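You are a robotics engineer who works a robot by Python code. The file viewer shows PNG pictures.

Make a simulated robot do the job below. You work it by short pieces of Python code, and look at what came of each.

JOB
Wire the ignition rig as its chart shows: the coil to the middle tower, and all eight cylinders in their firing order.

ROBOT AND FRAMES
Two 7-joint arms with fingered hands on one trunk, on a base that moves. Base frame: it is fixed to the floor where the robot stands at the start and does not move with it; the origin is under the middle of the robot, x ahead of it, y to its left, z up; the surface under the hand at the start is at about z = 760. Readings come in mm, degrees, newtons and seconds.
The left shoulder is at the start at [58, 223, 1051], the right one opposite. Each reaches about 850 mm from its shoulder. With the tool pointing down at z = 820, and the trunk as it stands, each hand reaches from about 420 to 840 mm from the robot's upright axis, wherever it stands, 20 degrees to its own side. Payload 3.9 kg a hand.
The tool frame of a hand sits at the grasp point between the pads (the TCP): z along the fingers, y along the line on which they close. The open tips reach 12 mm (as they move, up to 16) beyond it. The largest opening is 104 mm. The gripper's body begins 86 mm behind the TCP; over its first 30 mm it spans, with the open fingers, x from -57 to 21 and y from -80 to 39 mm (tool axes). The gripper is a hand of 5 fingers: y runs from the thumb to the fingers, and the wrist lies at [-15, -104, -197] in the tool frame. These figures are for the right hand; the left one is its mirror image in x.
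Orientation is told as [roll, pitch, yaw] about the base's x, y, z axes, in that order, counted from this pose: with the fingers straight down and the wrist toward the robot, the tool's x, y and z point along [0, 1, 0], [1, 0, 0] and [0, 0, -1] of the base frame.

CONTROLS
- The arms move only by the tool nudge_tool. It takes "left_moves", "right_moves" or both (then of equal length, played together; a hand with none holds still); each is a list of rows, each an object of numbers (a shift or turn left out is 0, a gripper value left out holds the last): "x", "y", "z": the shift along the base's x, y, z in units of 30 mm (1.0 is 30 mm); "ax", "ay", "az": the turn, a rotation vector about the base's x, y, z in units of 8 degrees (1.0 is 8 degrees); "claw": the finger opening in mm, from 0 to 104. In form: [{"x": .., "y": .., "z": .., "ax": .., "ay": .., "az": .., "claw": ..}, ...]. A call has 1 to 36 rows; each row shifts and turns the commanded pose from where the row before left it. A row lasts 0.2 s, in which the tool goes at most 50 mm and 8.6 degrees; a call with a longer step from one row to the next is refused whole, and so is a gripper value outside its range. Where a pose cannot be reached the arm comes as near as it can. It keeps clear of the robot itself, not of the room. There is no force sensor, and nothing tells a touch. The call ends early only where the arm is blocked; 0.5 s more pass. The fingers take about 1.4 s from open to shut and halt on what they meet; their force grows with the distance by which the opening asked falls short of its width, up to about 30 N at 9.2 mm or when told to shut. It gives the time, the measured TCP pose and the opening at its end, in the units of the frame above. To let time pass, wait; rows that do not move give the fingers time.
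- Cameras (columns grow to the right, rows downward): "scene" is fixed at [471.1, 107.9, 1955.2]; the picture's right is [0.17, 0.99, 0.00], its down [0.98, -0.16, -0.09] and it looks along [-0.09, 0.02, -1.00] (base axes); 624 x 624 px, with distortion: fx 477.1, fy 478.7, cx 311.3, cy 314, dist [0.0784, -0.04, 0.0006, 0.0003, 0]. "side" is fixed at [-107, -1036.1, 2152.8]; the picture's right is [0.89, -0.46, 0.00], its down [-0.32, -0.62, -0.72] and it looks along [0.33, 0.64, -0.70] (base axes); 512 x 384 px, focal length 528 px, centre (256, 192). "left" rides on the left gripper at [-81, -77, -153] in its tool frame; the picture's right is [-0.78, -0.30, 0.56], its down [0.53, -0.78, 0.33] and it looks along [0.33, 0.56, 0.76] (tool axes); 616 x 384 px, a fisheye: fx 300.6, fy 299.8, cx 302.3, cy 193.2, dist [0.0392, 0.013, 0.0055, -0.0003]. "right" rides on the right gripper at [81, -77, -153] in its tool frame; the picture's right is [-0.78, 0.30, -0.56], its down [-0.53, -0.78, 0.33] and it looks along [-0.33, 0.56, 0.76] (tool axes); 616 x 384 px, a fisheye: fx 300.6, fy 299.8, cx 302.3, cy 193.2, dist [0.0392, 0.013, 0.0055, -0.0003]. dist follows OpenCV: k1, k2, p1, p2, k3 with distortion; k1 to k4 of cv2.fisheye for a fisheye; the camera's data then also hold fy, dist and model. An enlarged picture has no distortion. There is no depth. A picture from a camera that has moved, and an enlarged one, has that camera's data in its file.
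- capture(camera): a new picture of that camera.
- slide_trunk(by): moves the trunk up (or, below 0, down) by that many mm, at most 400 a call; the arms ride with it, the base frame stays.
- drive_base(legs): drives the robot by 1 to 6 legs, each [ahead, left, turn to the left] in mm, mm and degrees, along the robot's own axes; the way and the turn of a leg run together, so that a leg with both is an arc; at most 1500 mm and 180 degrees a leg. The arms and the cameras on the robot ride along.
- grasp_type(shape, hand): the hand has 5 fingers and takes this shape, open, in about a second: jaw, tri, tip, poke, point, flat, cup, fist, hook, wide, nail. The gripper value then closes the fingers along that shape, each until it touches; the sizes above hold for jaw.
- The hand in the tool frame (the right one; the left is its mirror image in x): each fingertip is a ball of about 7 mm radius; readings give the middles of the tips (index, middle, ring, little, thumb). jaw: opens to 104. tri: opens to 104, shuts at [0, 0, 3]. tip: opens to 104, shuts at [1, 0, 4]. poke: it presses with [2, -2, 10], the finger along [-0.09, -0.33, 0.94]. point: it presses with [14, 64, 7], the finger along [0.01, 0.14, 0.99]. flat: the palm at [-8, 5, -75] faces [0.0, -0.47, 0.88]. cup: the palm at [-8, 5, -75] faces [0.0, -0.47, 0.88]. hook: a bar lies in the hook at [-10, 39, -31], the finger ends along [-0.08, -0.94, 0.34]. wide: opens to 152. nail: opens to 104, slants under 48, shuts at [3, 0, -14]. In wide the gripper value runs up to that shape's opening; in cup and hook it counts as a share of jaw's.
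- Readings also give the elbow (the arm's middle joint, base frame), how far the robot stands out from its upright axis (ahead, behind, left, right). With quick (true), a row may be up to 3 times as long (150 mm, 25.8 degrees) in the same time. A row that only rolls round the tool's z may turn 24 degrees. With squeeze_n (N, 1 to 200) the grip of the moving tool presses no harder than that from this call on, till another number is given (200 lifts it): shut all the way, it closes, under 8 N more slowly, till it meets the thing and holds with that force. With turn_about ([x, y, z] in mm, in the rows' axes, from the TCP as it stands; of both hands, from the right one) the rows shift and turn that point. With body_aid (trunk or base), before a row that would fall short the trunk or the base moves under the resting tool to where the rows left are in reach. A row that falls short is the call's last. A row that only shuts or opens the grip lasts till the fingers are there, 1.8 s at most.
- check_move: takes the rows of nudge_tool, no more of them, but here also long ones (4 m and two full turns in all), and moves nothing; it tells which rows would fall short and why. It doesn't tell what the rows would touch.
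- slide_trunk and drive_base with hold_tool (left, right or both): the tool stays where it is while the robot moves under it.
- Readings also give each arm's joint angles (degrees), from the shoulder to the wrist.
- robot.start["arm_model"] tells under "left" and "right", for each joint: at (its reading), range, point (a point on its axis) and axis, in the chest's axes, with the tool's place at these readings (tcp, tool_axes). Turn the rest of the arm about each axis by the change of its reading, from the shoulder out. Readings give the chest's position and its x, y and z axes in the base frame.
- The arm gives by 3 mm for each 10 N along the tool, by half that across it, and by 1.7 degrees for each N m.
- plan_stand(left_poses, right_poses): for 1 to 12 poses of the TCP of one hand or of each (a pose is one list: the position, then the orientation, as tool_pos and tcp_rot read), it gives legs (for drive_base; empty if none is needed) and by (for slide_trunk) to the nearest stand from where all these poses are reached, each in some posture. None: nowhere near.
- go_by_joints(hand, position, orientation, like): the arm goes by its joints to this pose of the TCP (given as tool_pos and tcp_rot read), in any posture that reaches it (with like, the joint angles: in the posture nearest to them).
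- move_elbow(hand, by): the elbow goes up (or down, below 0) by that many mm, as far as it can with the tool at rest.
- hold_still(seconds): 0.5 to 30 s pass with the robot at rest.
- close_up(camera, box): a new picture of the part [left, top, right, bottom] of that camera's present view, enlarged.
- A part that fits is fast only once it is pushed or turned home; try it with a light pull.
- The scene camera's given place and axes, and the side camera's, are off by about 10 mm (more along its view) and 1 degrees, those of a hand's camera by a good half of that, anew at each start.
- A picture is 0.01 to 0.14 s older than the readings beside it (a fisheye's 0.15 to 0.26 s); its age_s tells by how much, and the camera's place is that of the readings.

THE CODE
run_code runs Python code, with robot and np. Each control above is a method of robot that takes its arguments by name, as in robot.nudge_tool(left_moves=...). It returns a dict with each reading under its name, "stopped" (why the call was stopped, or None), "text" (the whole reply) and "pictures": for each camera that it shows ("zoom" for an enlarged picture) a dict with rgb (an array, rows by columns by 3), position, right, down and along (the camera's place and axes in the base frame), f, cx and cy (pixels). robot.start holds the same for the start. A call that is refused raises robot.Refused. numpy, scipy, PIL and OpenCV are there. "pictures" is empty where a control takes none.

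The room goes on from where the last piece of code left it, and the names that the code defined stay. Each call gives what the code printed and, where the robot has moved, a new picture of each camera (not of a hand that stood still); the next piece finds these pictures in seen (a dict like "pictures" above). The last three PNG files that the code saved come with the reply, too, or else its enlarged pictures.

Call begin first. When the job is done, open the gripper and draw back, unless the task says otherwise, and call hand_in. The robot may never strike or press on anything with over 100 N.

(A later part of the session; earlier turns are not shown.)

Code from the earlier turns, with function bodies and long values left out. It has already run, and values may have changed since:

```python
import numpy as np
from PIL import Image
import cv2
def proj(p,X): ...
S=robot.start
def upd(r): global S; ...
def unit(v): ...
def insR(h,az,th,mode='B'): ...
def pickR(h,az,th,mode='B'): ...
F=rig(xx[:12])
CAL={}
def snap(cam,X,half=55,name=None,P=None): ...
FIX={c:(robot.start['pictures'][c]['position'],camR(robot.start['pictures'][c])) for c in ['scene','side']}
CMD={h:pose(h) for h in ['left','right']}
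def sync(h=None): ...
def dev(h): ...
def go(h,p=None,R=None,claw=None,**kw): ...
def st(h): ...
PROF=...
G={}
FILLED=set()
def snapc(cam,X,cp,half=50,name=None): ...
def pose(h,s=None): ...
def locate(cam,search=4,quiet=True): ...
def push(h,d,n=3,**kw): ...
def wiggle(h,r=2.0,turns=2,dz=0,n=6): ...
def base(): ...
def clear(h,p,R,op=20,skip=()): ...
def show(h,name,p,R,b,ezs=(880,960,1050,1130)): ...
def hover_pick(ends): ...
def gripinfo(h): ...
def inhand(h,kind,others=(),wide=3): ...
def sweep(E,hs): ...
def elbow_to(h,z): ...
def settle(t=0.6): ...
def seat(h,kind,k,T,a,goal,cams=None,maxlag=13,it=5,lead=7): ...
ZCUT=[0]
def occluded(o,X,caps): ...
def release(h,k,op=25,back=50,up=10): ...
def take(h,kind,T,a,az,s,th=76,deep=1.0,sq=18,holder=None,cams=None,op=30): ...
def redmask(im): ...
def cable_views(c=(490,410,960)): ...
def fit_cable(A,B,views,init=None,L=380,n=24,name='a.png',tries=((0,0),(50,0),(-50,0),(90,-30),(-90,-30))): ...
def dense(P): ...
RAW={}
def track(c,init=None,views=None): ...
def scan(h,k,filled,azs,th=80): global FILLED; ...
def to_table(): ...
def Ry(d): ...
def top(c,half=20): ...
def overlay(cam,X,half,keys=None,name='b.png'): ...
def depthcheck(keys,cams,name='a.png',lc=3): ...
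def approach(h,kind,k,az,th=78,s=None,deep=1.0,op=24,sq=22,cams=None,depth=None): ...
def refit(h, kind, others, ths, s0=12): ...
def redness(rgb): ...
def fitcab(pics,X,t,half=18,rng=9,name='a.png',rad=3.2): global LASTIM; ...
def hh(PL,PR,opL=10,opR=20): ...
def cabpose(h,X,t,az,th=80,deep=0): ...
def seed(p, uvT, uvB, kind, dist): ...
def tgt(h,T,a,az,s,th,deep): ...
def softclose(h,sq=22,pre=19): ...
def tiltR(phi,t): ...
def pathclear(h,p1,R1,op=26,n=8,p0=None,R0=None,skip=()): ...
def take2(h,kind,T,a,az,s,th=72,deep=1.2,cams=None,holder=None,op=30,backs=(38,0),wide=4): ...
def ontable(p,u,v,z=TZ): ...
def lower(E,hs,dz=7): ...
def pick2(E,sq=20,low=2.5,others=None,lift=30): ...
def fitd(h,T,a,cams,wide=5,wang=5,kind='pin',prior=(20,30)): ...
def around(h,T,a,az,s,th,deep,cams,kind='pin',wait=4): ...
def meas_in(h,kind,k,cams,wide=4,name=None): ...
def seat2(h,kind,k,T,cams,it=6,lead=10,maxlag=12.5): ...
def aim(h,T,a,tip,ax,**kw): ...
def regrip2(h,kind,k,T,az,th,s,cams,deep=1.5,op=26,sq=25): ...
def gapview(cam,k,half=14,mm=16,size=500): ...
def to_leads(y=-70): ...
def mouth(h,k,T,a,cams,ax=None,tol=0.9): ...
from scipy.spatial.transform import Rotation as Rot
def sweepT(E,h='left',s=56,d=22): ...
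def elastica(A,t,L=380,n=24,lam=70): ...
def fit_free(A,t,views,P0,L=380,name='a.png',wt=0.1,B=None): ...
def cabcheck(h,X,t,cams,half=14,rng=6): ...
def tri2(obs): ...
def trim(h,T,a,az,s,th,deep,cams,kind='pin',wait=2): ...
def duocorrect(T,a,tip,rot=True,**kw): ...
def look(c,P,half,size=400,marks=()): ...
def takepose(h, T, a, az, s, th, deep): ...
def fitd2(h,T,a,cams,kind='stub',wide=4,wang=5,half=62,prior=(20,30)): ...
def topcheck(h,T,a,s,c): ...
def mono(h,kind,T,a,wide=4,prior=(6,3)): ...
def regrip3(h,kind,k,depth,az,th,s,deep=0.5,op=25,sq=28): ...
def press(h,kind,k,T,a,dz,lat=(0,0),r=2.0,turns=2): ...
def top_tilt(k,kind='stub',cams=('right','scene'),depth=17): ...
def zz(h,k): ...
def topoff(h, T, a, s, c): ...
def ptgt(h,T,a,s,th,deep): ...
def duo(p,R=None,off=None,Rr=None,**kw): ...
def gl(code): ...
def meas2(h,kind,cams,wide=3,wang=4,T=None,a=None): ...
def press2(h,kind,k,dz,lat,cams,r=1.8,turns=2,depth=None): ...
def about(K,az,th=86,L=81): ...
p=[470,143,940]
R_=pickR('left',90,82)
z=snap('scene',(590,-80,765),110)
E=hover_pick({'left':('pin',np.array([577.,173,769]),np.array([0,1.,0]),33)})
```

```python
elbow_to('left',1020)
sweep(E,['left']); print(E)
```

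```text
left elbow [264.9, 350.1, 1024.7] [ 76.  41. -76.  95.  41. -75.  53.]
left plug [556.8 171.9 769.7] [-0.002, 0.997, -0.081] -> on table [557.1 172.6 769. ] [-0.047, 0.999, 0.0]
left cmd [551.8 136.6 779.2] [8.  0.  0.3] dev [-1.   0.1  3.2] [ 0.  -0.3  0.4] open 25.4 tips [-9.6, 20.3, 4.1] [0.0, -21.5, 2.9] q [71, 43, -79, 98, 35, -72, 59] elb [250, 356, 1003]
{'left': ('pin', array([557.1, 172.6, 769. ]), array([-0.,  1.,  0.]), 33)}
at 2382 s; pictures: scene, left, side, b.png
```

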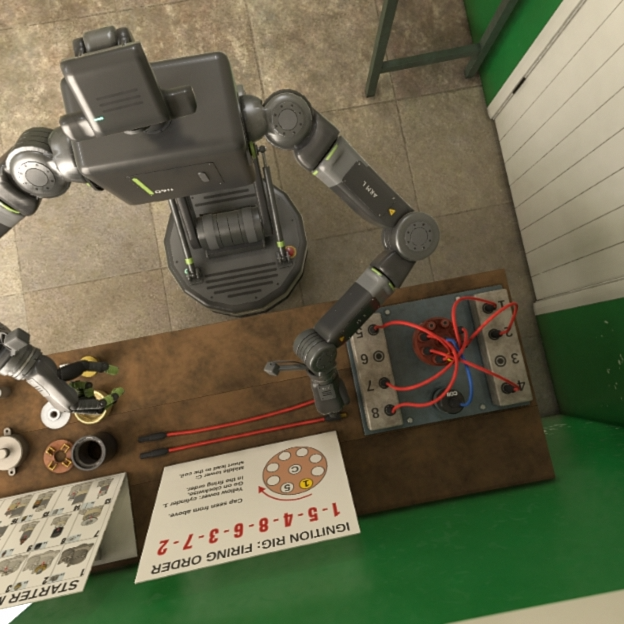

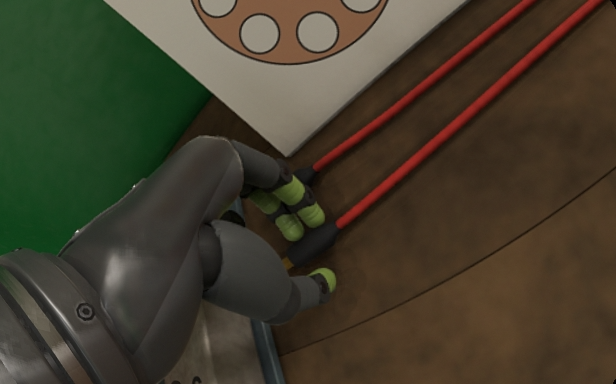

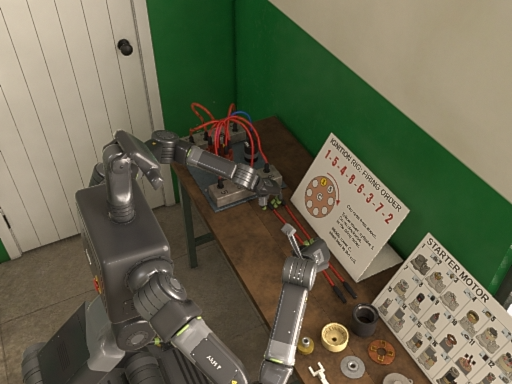

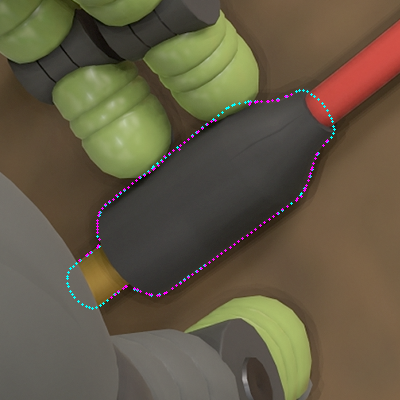

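```python
k_,T,a,s_=E['left']
pick2({'left':('pin',T-[0,1.0,0],unit([-0.03,1,0]),32,86)},sq=18,lift=30)
```

```text
left cmd [560.7 139.5 769.4] [4.  0.  1.7] dev [-1.3 -0.8  3.4] [-0.3 -0.1  0.1] open 25.6 tips [-8.1, 19.3, 3.5] [-0.4, -22.1, 3.5] q [69, 43, -77, 95, 37, -68, 59] elb [249, 359, 996]
    s=32.7 out=0.2 side=-0.3 theta=86
left cmd [560.7 139.5 799.4] [4.  0.  1.7] dev [-2.2 -0.3  0.5] [-0.2 -0.   0.2] open 10.9 tips [-7.9, 13.4, 3.7] [0.0, -13.7, 2.8] q [71, 44, -76, 97, 39, -71, 58] elb [249, 363, 1006]
  in hand left [32.6 -2.1  8.1] [0.983, 0.009, 0.183] s=32.8 out=-1.5 side=-1.4 theta=79
at 2387 s; pictures: scene, left, side, a.png
```

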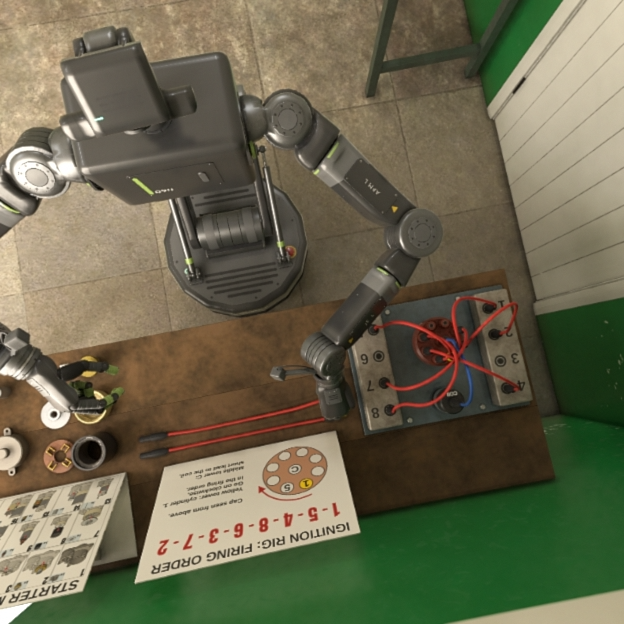

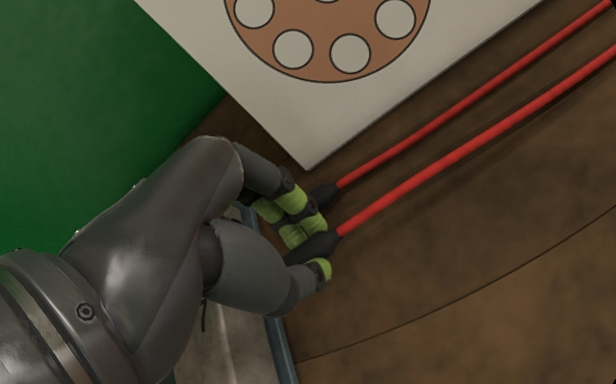

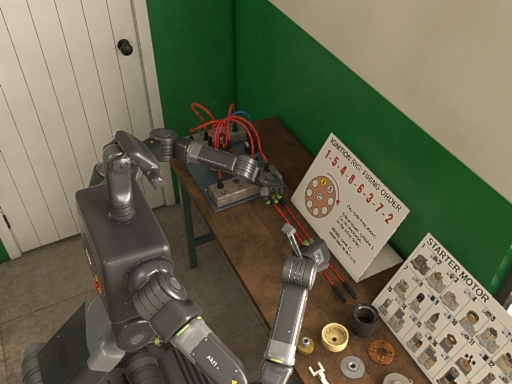

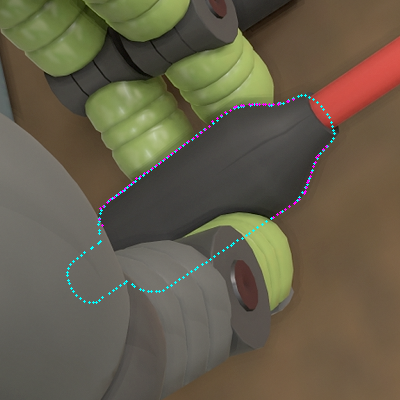

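```python
go('left',(470,160,900),pickR('left',90,86),tol=12,step=25)
print(min([clear('left',(340,y,900),CMD['left'][1],op=10)[0] for y in range(160,420,20)],key=lambda c:c[1]))
r=upd(robot.drive_base(legs=[[-130.,0.,0.],[0.,235.,0.]])); print(r['stopped']); settle(0.5); sync(); print(base()); st('left'); st('right')
inhand('left','pin'); Image.fromarray(LASTIM).save('a.png')
for p,R_ in [((345,400,915),pickR('left',90,86)),((345,410,915),insR('left',5,80)),((436,430,890),insR('left',5,80))]: show('left',p,p,R_,base(),ezs=(860,920,980))
```

```text
('cab1', 28.2)
None
[-144.6  152.6    0.2]
left cmd [335.9 393.4 900.2] [3.9 0.  0.4] dev [-0. -0. -0.] [-0. -0. -0.] open 10.8 tips [-7.9, 13.4, 3.7] [1.2, -13.4, 3.0] q [77, 57, -70, 122, 50, -84, 60] elb [72, 646, 1052]
right cmd [ 302.8  -30.9 1032.3] [45.1  0.2  0.3] dev [-0. -0. -0.] [-0. -0. -0.] open 27.3 tips [8.8, 20.4, 4.0] [-0.2, -20.4, 2.0] q [45, 63, -17, 124, 83, -67, 62] elb [7, -352, 1000]
  in hand left [33.  -2.   6.9] [0.988, 0.02, 0.155] s=33.1 out=-1.9 side=-1.7 theta=81
left (345, 400, 915) [41, 16, -7, 119, 14, -115, 11] e0 m0 el[85, 467, 861] | [47, 37, -24, 119, 34, -106, 33] e0 m9 el[78, 569, 920] | [57, 48, -41, 119, 44, -96, 45] e0 m19 el[74, 617, 980]
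left (345, 410, 915) [31, 34, -54, 124, -45, -108, 159] e0 m7 el[20, 548, 860] | [41, 39, -66, 124, -37, -115, 167] e1 m0 el[50, 570, 897] | [42, 39, -67, 124, -36, -115, 168] e2 m0 el[52, 574, 901]
left (436, 430, 890) [35, 29, -47, 104, -41, -93, 162] e0 m10 el[44, 526, 860] | [46, 36, -63, 104, -31, -100, 172] e0 m0 el[74, 556, 905] | [47, 36, -64, 105, -30, -101, 172] e1 m0 el[75, 557, 907]
at 2392 s; pictures: scene, right, left, side, a.png
```

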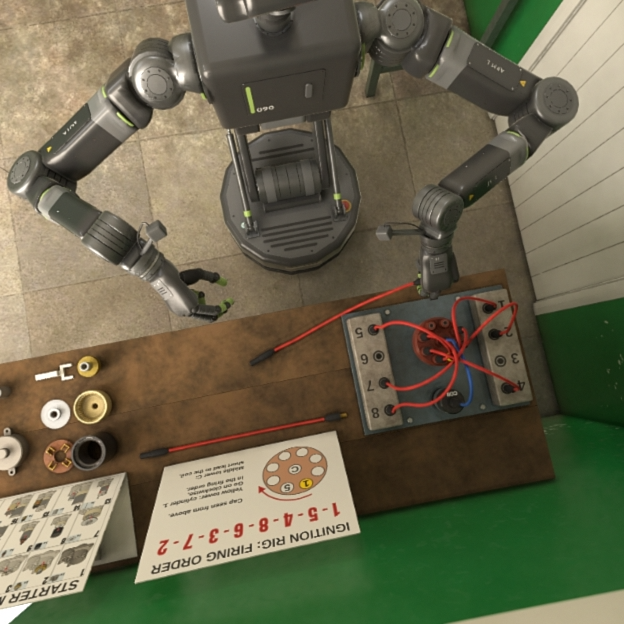

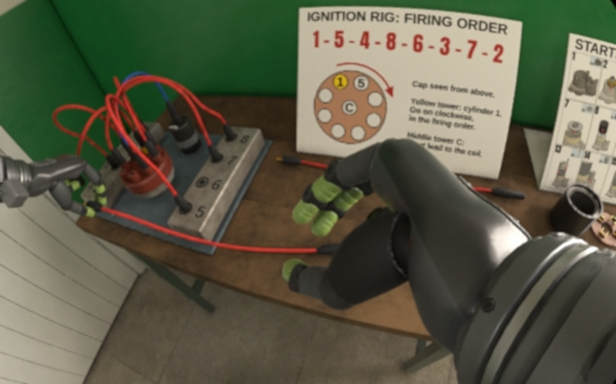

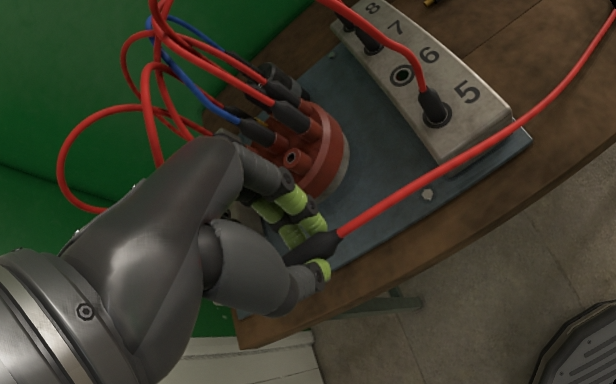

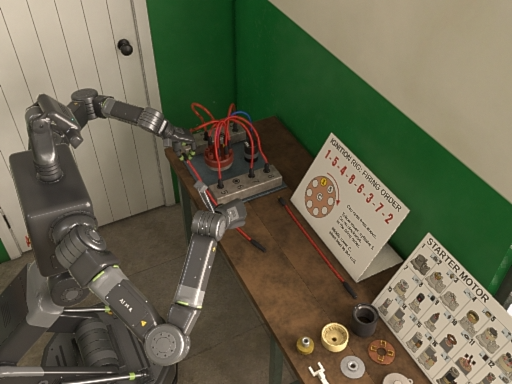

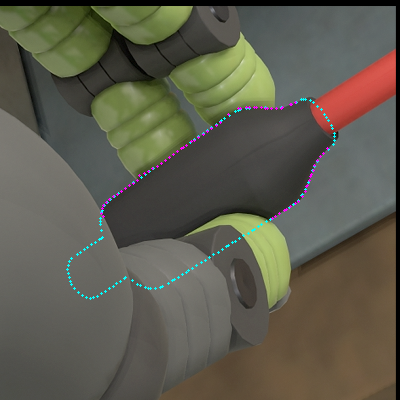

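```python
from scipy.spatial.transform import Slerp
R1=CMD['left'][1]; R2=insR('left',1,80); sl=Slerp([0,1],Rot.from_matrix([R1,R2]))
p1=CMD['left'][0]; p2=np.array([365,422,918.])
steps=[(0.25,960),(0.5,915),(0.75,880),(1.0,855)]
for f,ez in steps:
    p=p1+(p2-p1)*f**2+[0,0,15*np.sin(np.pi*f)]; R_=sl(f).as_matrix(); print(clear('left',p,R_,op=10)[:2]); show('left',f,p,R_,base(),ezs=(ez,))
show('right','obs',(480,130,930),insR('right',90,70),base(),ezs=(900,960))
```

```text
[('cab1', 41.2), ('t6', 78.6)]
left 0.25 [43, 54, -37, 132, 26, -86, 76] e0 m12 el[22, 639, 960]
[('cab1', 44.1), ('t6', 81.3)]
left 0.5 [29, 50, -33, 136, 1, -85, 102] e0 m8 el[-11, 624, 915]
[('cab1', 41.3), ('t3', 75.8)]
left 0.75 [25, 43, -39, 133, -26, -89, 129] e0 m11 el[-18, 595, 880]
[('cab1', 34.6), ('t3', 63.5)]
left 1.0 [27, 34, -46, 123, -43, -98, 156] e0 m16 el[2, 553, 855]
right obs [49, 24, -34, 83, 76, -41, 44] e0 m36 el[114, -188, 900] | [61, 34, -58, 83, 90, -25, 48] e0 m20 el[130, -237, 960]
at 2392 s; pictures: none, as the robot has not moved
```

```python
elbow_to('left',985)
for f,ez in steps:
    p=p1+(p2-p1)*f**2+[0,0,15*np.sin(np.pi*f)]; go('left',p,sl(f).as_matrix(),tol=14,step=20,dstep=7); elbow_to('left',ez)
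st('left')
go('right',(480,130,930),insR('right',90,70),tol=14); settle(0.5); st('right')
T,a=meas2('left','pin',['left','right','scene'],wide=4,wang=6); print(T,np.round(a,2).tolist(),gripinfo('left')); Image.fromarray(LASTIM).save('a.png')
```

```text
left elbow [69.2, 624.0, 983.9] [ 58.  50. -46. 122.  43. -94.  50.]
left elbow [4.6, 555.0, 855.8] [ 28.  34. -46. 123. -43. -99. 156.]
left cmd [365. 422. 918.] [-80.   0.  91.] dev [1.8 0.1 0.2] [0.2 0.1 0.1] open 10.7 tips [-9.4, 11.7, 3.0] [1.2, -13.4, 3.0] q [28, 34, -46, 123, -43, -99, 156] elb [5, 555, 856]
right cmd [480. 130. 930.] [70.  0.  0.] dev [-2.7 -1.4  1.5] [-0.1 -0.1 -0. ] open 27.3 tips [8.8, 20.4, 4.0] [-0.2, -20.4, 2.0] q [48, 24, -32, 84, 74, -42, 44] elb [113, -187, 896]
tip [361.3 417.4 884.3] axis [-0.256, -0.048, -0.966] n [(66, 79), (128, 135), (71, 107)] med 0.12 inl 0.74
[361.3 417.4 884.3] [-0.26, -0.05, -0.97] s=35.1 out=-0.6 side=-1.0 theta=95
at 2405 s; pictures: scene, right, left, side, a.png
```

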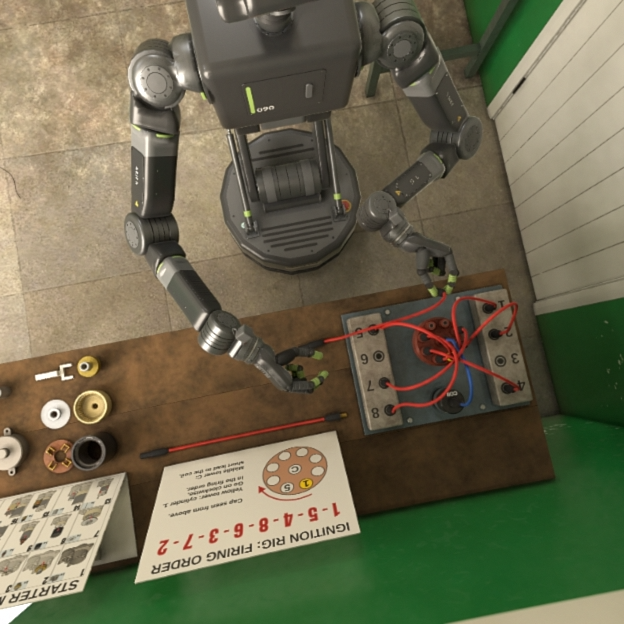

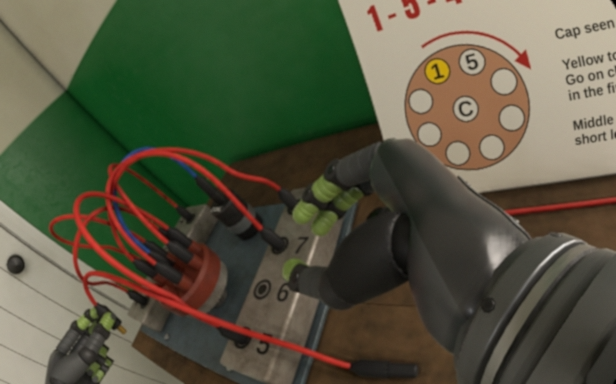

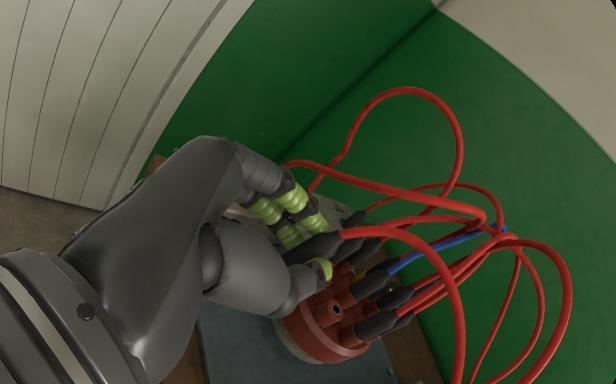

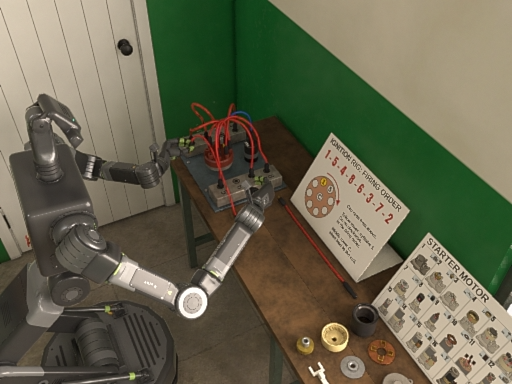

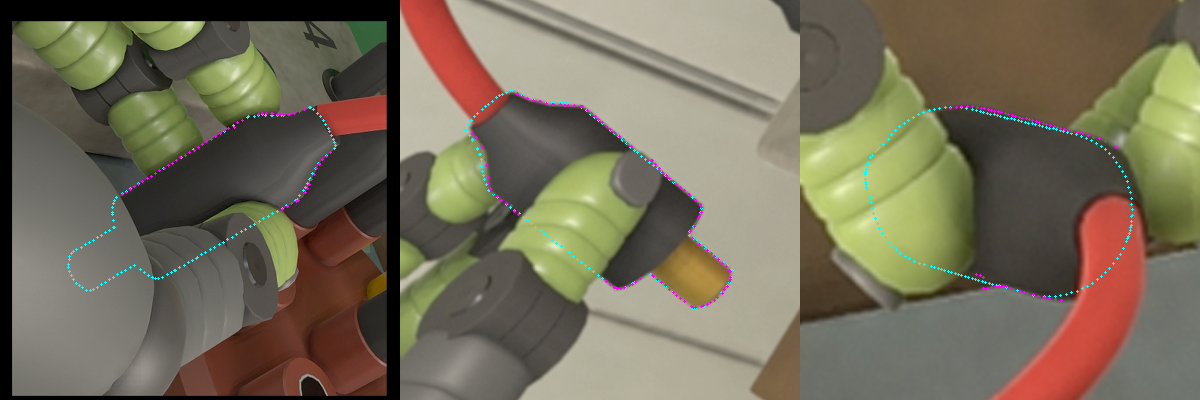

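```python
R_=insR('left',1,93); T0,a0=G['left']; print(R_@a0)
p=F['t3']+[0,0,12]-R_@T0; print(p,clear('left',p,R_,op=10,skip=('t3',)),clear('left',p-[0,0,27],R_,op=10,skip=('t3',))); show('left','',p,R_,base(),ezs=(820,855))
go('left',p+[-35,0,2],R_,tol=14,step=15,dstep=5); go('left',p,R_,tol=14,step=12); settle(0.5); st('left')
T,a=meas2('left','pin',['left','right','scene'],wide=4,wang=6); print(T-F['t3'],np.round(a,2).tolist(),gripinfo('left')); Image.fromarray(LASTIM).save('a.png')
```

```text
[-0. -0. -1.]
[434.3 433.1 917.3] [('t7', 5.2), ('cab1', 9.8), ('cab7', 11.2), ('C', 22.0)] [('t7', 5.2), ('t6', 12.1), ('cab7', 14.7), ('C', 21.1)]
left  [23, 22, -32, 105, -59, -75, 165] e0 m7 el[-2, 493, 820] | [32, 31, -46, 105, -51, -85, 172] e0 m0 el[26, 536, 854]
left cmd [434.3 433.1 917.3] [-93.   0.  91.] dev [ 0.5 -0.9 -0.8] [-0.1  0.4  0.1] open 9.5 tips [-9.0, 11.6, 4.8] [1.6, -13.5, 2.9] q [26, 25, -36, 105, -56, -78, 166] elb [4, 508, 827]
tip [438.5 434.  881.6] axis [-0.025, 0.074, -0.997] n [(56, 74), (45, 121), (34, 108)] med 0.09 inl 0.92
[ 2.2  4.6 11.2] [-0.02, 0.07, -1.0] s=35.1 out=1.0 side=0.2 theta=94
at 2412 s; pictures: scene, left, side, a.png
```

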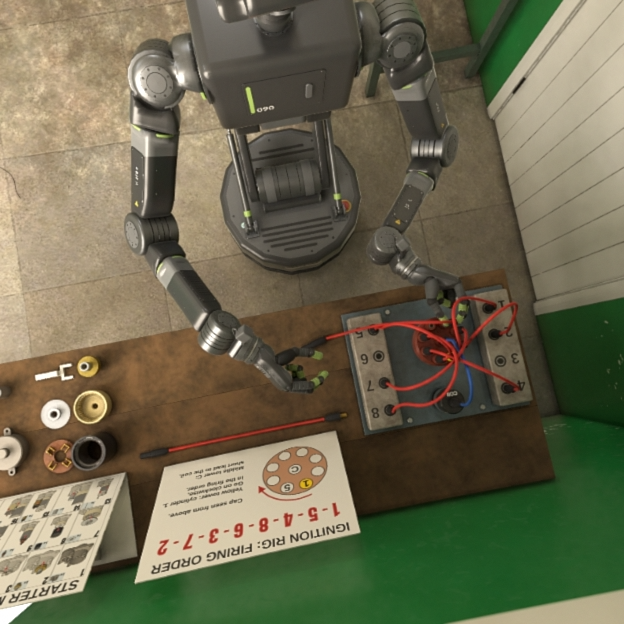

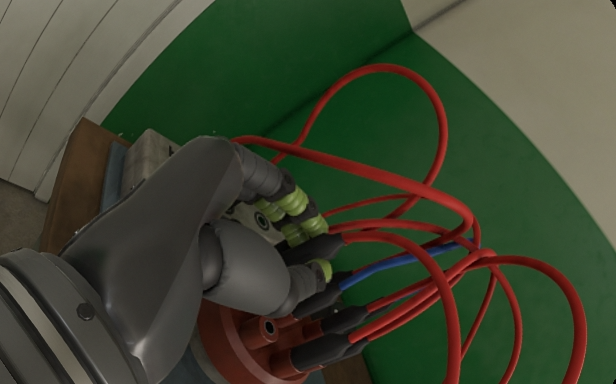

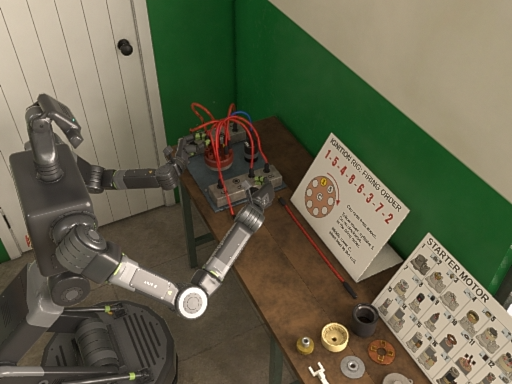

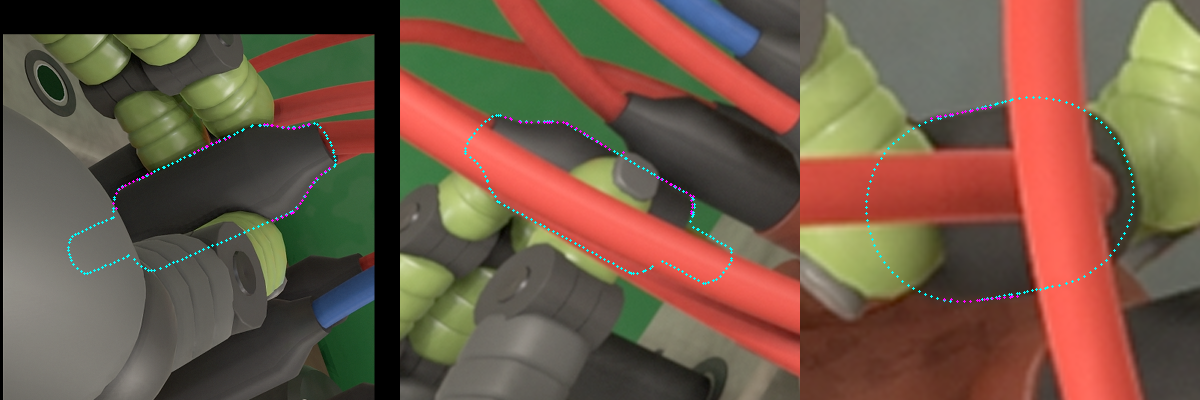

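```python
go('right',(528,120,905),insR('right',90,72),tol=14); settle(0.5)
cams=['left','right','scene','side']
T,a=meas2('left','pin',cams,wide=4,wang=6); print(T-F['t3'],np.round(a,2).tolist(),gripinfo('left')); Image.fromarray(LASTIM).save('a.png')
```

```text
tip [440.1 432.1 881.7] axis [0.033, 0.024, -0.999] n [(52, 69), (131, 134), (25, 111), (71, 97)] med 0.1 inl 0.83
[ 3.8  2.6 11.3] [0.03, 0.02, -1.0] s=33.8 out=1.1 side=0.4 theta=91
at 2418 s; pictures: scene, right, side, a.png
```

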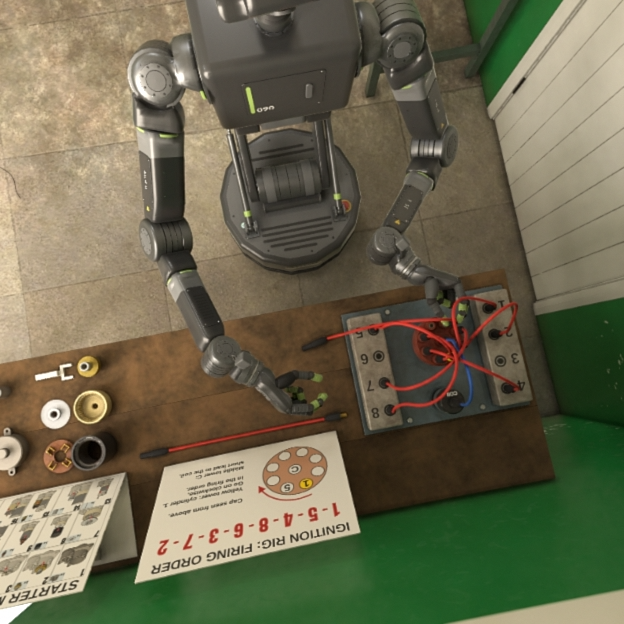

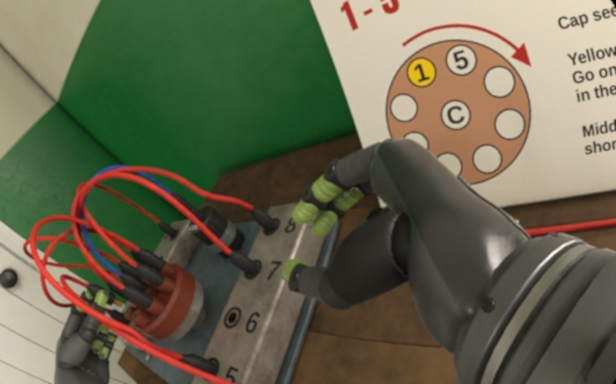

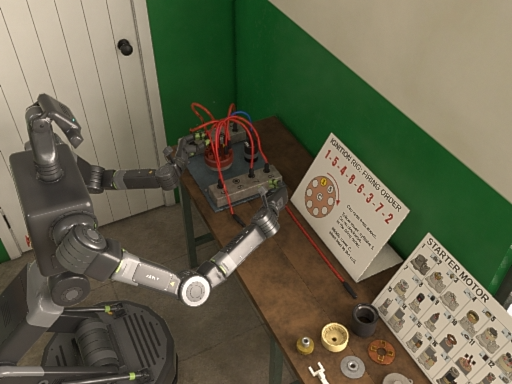

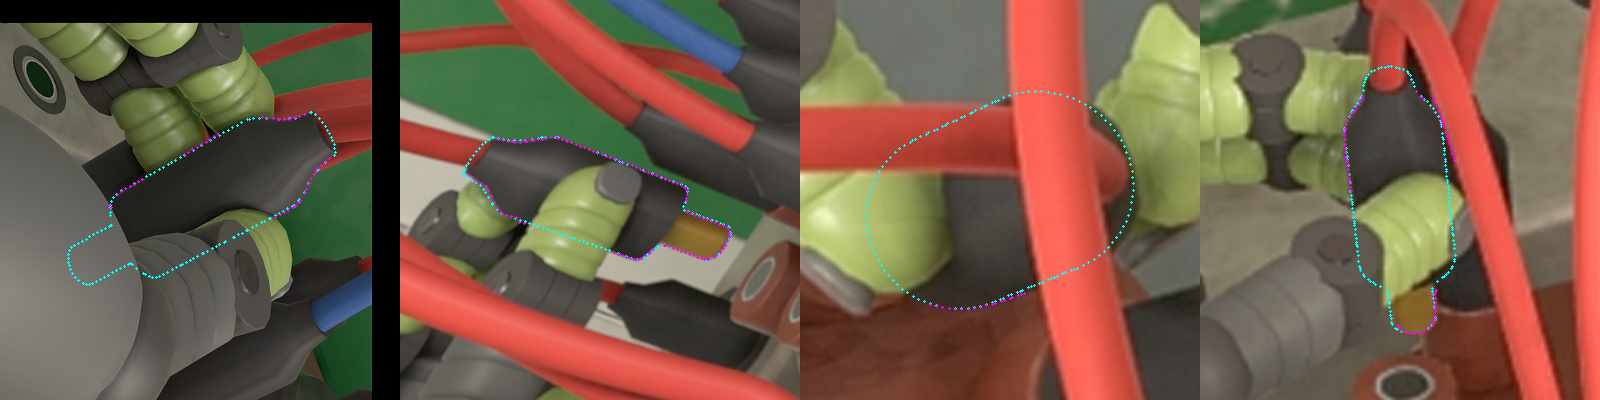

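```python
cams=['right','scene','side']
e=T-F['t3']; push('left',[-e[0],-e[1],-e[2]+3.5],n=3); settle(0.5)
T,a=meas2('left','pin',cams,wide=3,wang=4); print(T-F['t3'],np.round(a,2).tolist(),gripinfo('left')); st('left')
def markview(k,cams,half=22):
    ims=[]
    for c in cams:
        cp=locate(c,3) if c in CAL else FIX[c]; z=snapc(c,F[k]+[0,0,4],cp,half); im=cv2.resize(np.asarray(z['rgb']),None,fx=1,fy=1).copy()
        for dz in (0,4,8,12,16):
            u=proj(z,F[k]+[0,0,dz])[0]; cv2.circle(im,(int(u[0]),int(u[1])),3,(0,255,255),-1)
        h_=im.shape[0]; w_=im.shape[1]; ims.append(cv2.resize(im,(int(w_*500/h_),500)))
    return np.hstack(ims)
Image.fromarray(LASTIM).save('a.png'); Image.fromarray(markview('t3',['right','side'],18)).save('b.png')
```

```text
tip [437.  430.3 873.3] axis [0.045, 0.03, -0.999] n [(126, 130), (33, 110), (70, 93)] med 0.12 inl 0.85
[0.7 0.8 2.8] [0.04, 0.03, -1.0] s=35.3 out=-0.7 side=-0.6 theta=90
left cmd [430.5 430.4 909.5] [-93.   0.  91.] dev [ 2.   0.4 -1.1] [-0.   0.1  0.1] open 10.1 tips [-10.2, 11.9, 4.0] [0.2, -14.7, 3.2] q [24, 24, -36, 105, -58, -78, 168] elb [2, 508, 828]
at 2424 s; pictures: scene, left, side, a.png, b.png
```

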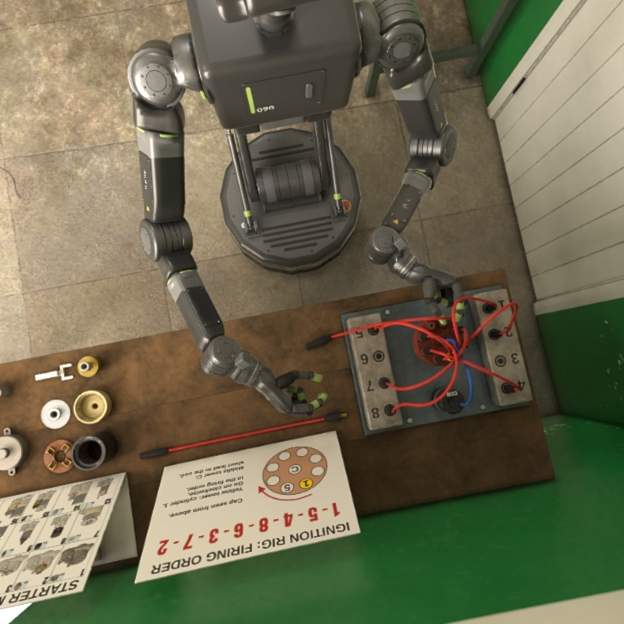

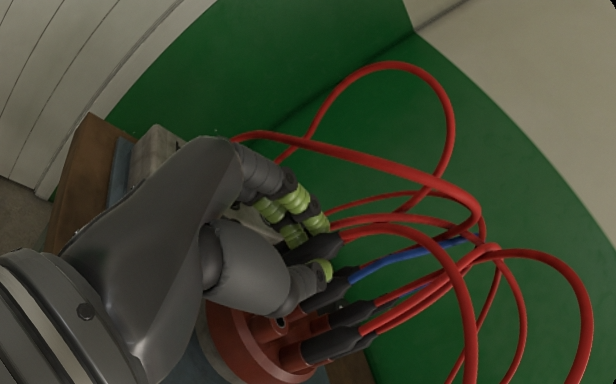

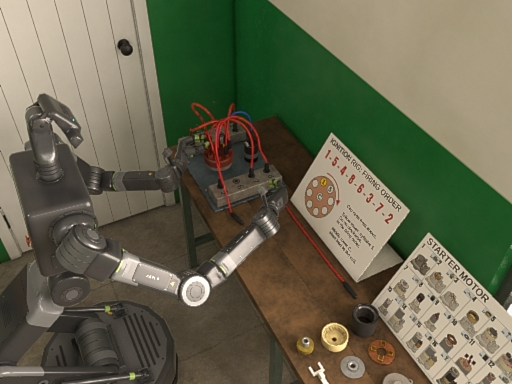

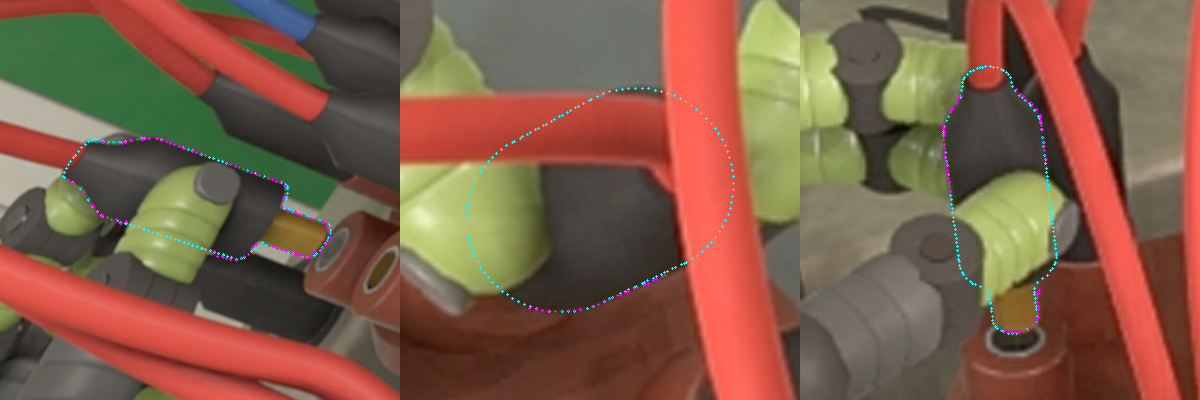

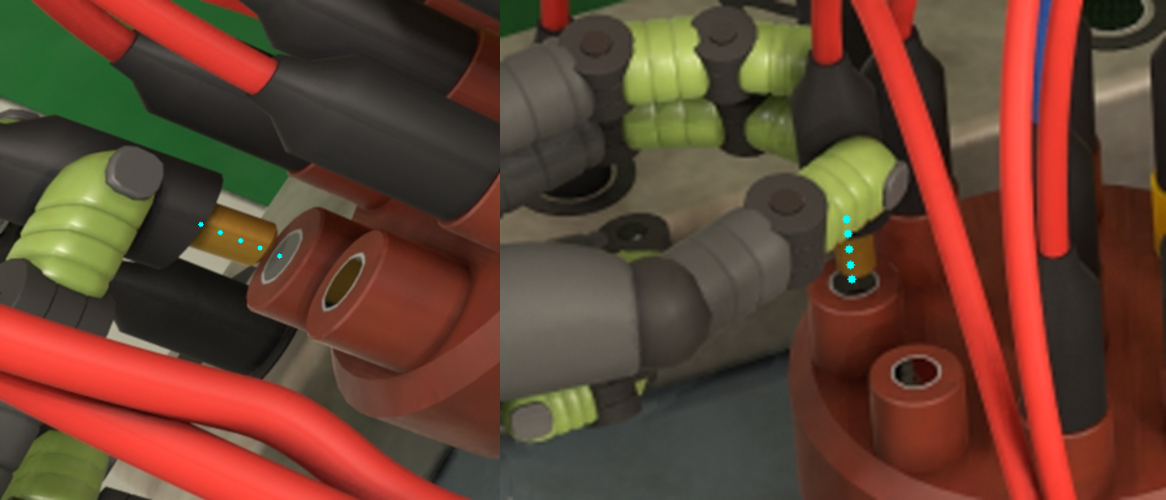

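```python
push('left',[-0.7,-0.6,-1],n=1); push('left',[0.3,0.2,-8],n=5); settle(0.5)
ZCUT[0]=F['t3'][2]+0.5
T,a=meas2('left','pin',cams,wide=4,wang=4); print(T-F['t3'],np.round(a,2).tolist(),gripinfo('left')); st('left')
Image.fromarray(LASTIM).save('a.png')
```

```text
tip [436.8 427.6 868.7] axis [0.067, -0.076, -0.995] n [(114, 125), (43, 115), (58, 87)] med 0.09 inl 0.82
[ 0.5 -1.8 -1.7] [0.07, -0.08, -0.99] s=33.1 out=-0.1 side=0.8 theta=90
left cmd [430.1 430.  900.5] [-93.   0.  91.] dev [1.  0.3 1. ] [ 0.1 -0.3  0.1] open 11.5 tips [-10.3, 13.3, 4.2] [-2.2, -14.3, 3.4] q [23, 23, -34, 104, -60, -76, 168] elb [-4, 497, 822]
at 2429 s; pictures: scene, left, side, a.png
```

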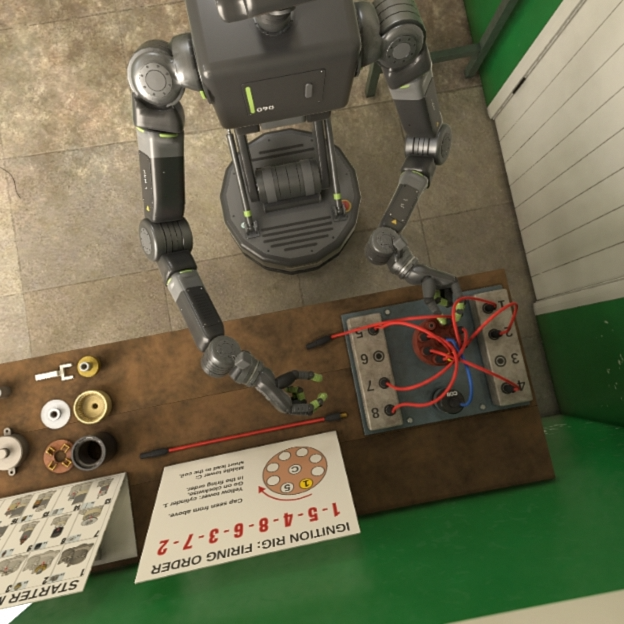

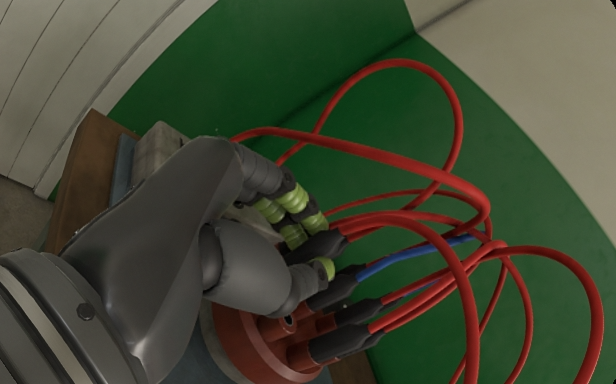

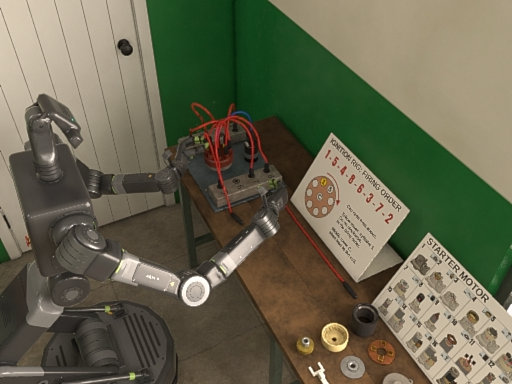

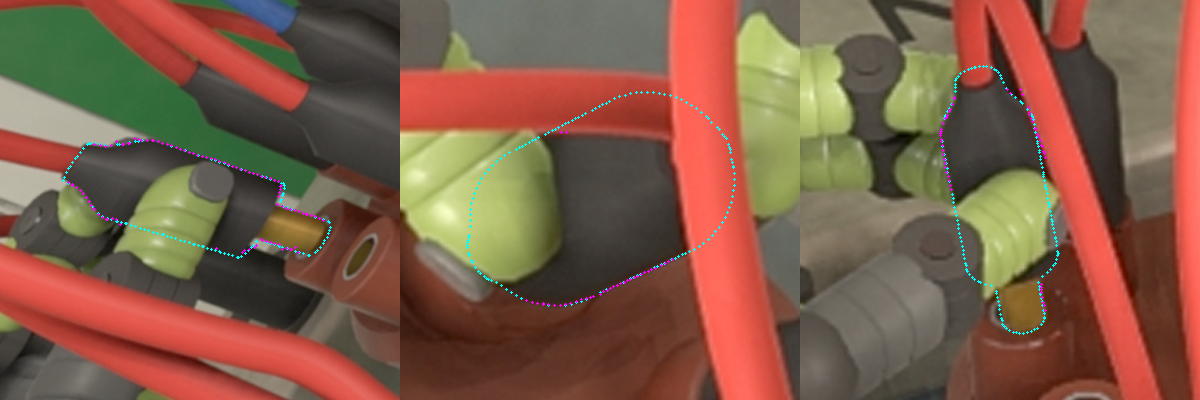

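```python
push('left',[1.0,0,1.0],n=1); wiggle('left',1.5,2,dz=2.0,n=8); settle(0.5)
T,a=meas2('left','pin',cams,wide=4,wang=4); print(T-F['t3'],np.round(a,2).tolist(),gripinfo('left')); st('left')
Image.fromarray(LASTIM).save('a.png'); Image.fromarray(markview('t3',['right','side'],18)).save('b.png')
```

```text
tip [437.1 427.7 869.1] axis [0.059, -0.007, -0.998] n [(118, 121), (36, 107), (60, 88)] med 0.1 inl 0.86
[ 0.8 -1.8 -1.4] [0.06, -0.01, -1.0] s=34.1 out=1.2 side=0.8 theta=90
left cmd [431.1 430.  899.5] [-93.   0.  91.] dev [-0.8 -2.   3.3] [ 0.  -0.3  0. ] open 10.4 tips [-9.3, 11.6, 4.6] [0.1, -13.5, 2.5] q [23, 22, -34, 104, -60, -75, 168] elb [-6, 496, 821]
at 2434 s; pictures: scene, side, a.png, b.png
```

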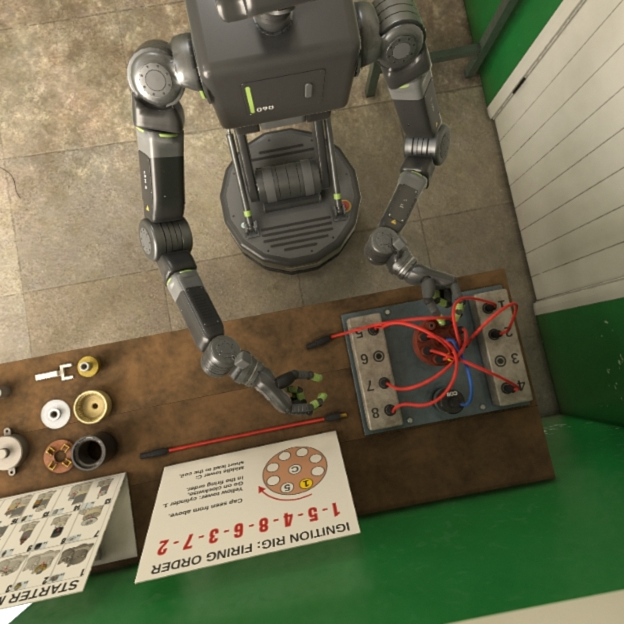

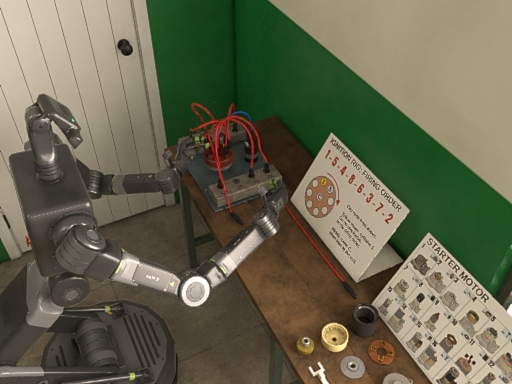

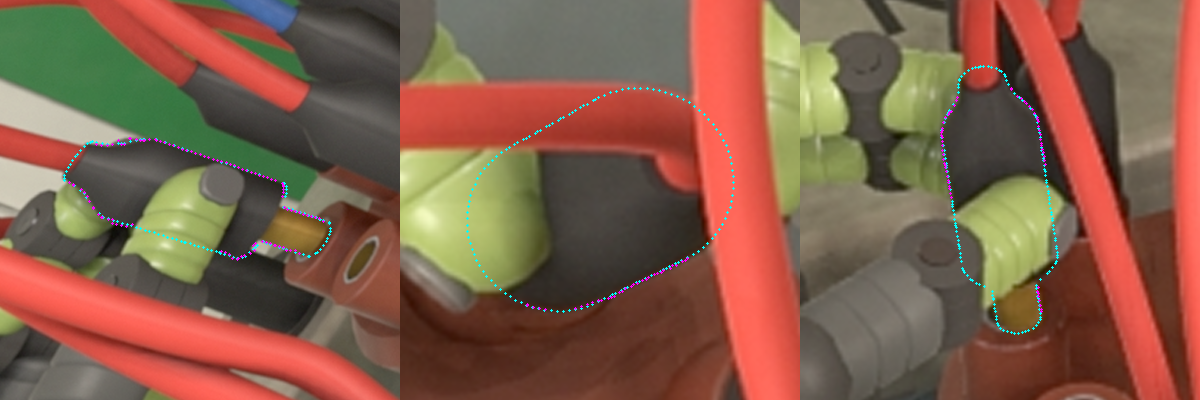

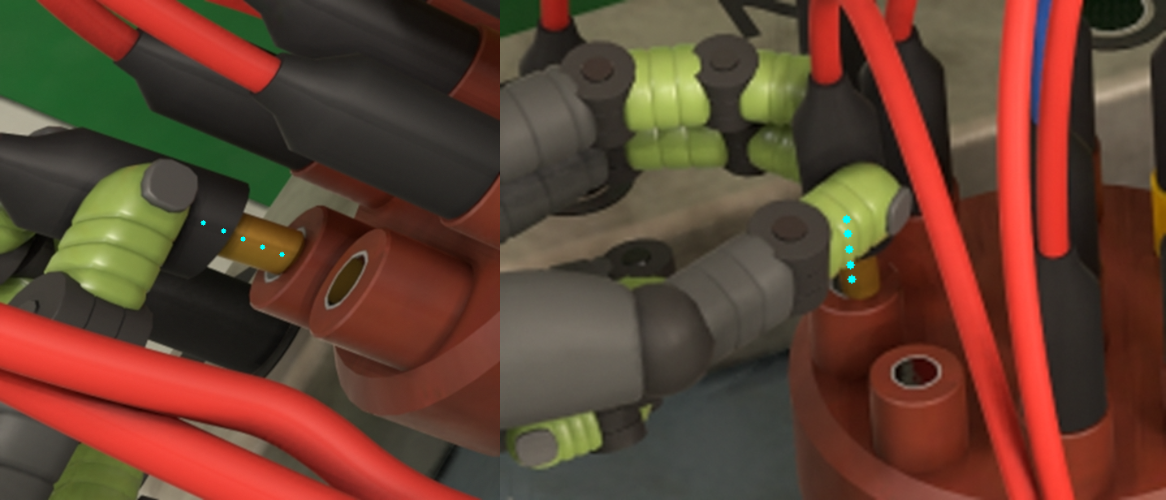

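```python
P0=pose('left')[0].copy()
push('left',[0,0,7],n=3); settle(0.5); ZCUT[0]=0
T,a=meas2('left','pin',cams,wide=4,wang=4); print(T-F['t3'],np.round(a,2).tolist(),gripinfo('left'),pose('left')[0]-P0)
e=T-F['t3']; push('left',[-e[0]-0.2,-e[1]+0.8,-e[2]+1.0],n=2); settle(0.5)
T,a=meas2('left','pin',cams,wide=3,wang=4); print(T-F['t3'],np.round(a,2).tolist(),gripinfo('left'),pose('left')[0]-P0); st('left')
Image.fromarray(LASTIM).save('a.png'); Image.fromarray(markview('t3',['right','side'],18)).save('b.png')
```

```text
tip [437.3 434.6 869.1] axis [0.065, 0.15, -0.987] n [(125, 128), (53, 160), (92, 126)] med 0.1 inl 0.83
[ 1.   5.1 -1.3] [0.06, 0.15, -0.99] s=37.3 out=0.8 side=-1.8 theta=89 [0.2 3.7 3.1]
tip [436.  427.9 871.9] axis [0.044, 0.101, -0.994] n [(112, 121), (33, 110), (93, 115)] med 0.11 inl 0.81
[-0.3 -1.6  1.5] [0.04, 0.1, -0.99] s=35.1 out=-1.3 side=-0.8 theta=90 [ 1.8 -1.9  4. ]
left cmd [429.9 425.7 908.8] [-93.   0.  91.] dev [ 2.2  0.4 -2. ] [-0.   0.2  0.1] open 10.5 tips [-9.3, 12.3, 3.9] [2.5, -13.9, 3.4] q [23, 22, -34, 105, -60, -76, 166] elb [-6, 493, 818]
at 2437 s; pictures: scene, left, side, a.png, b.png
```

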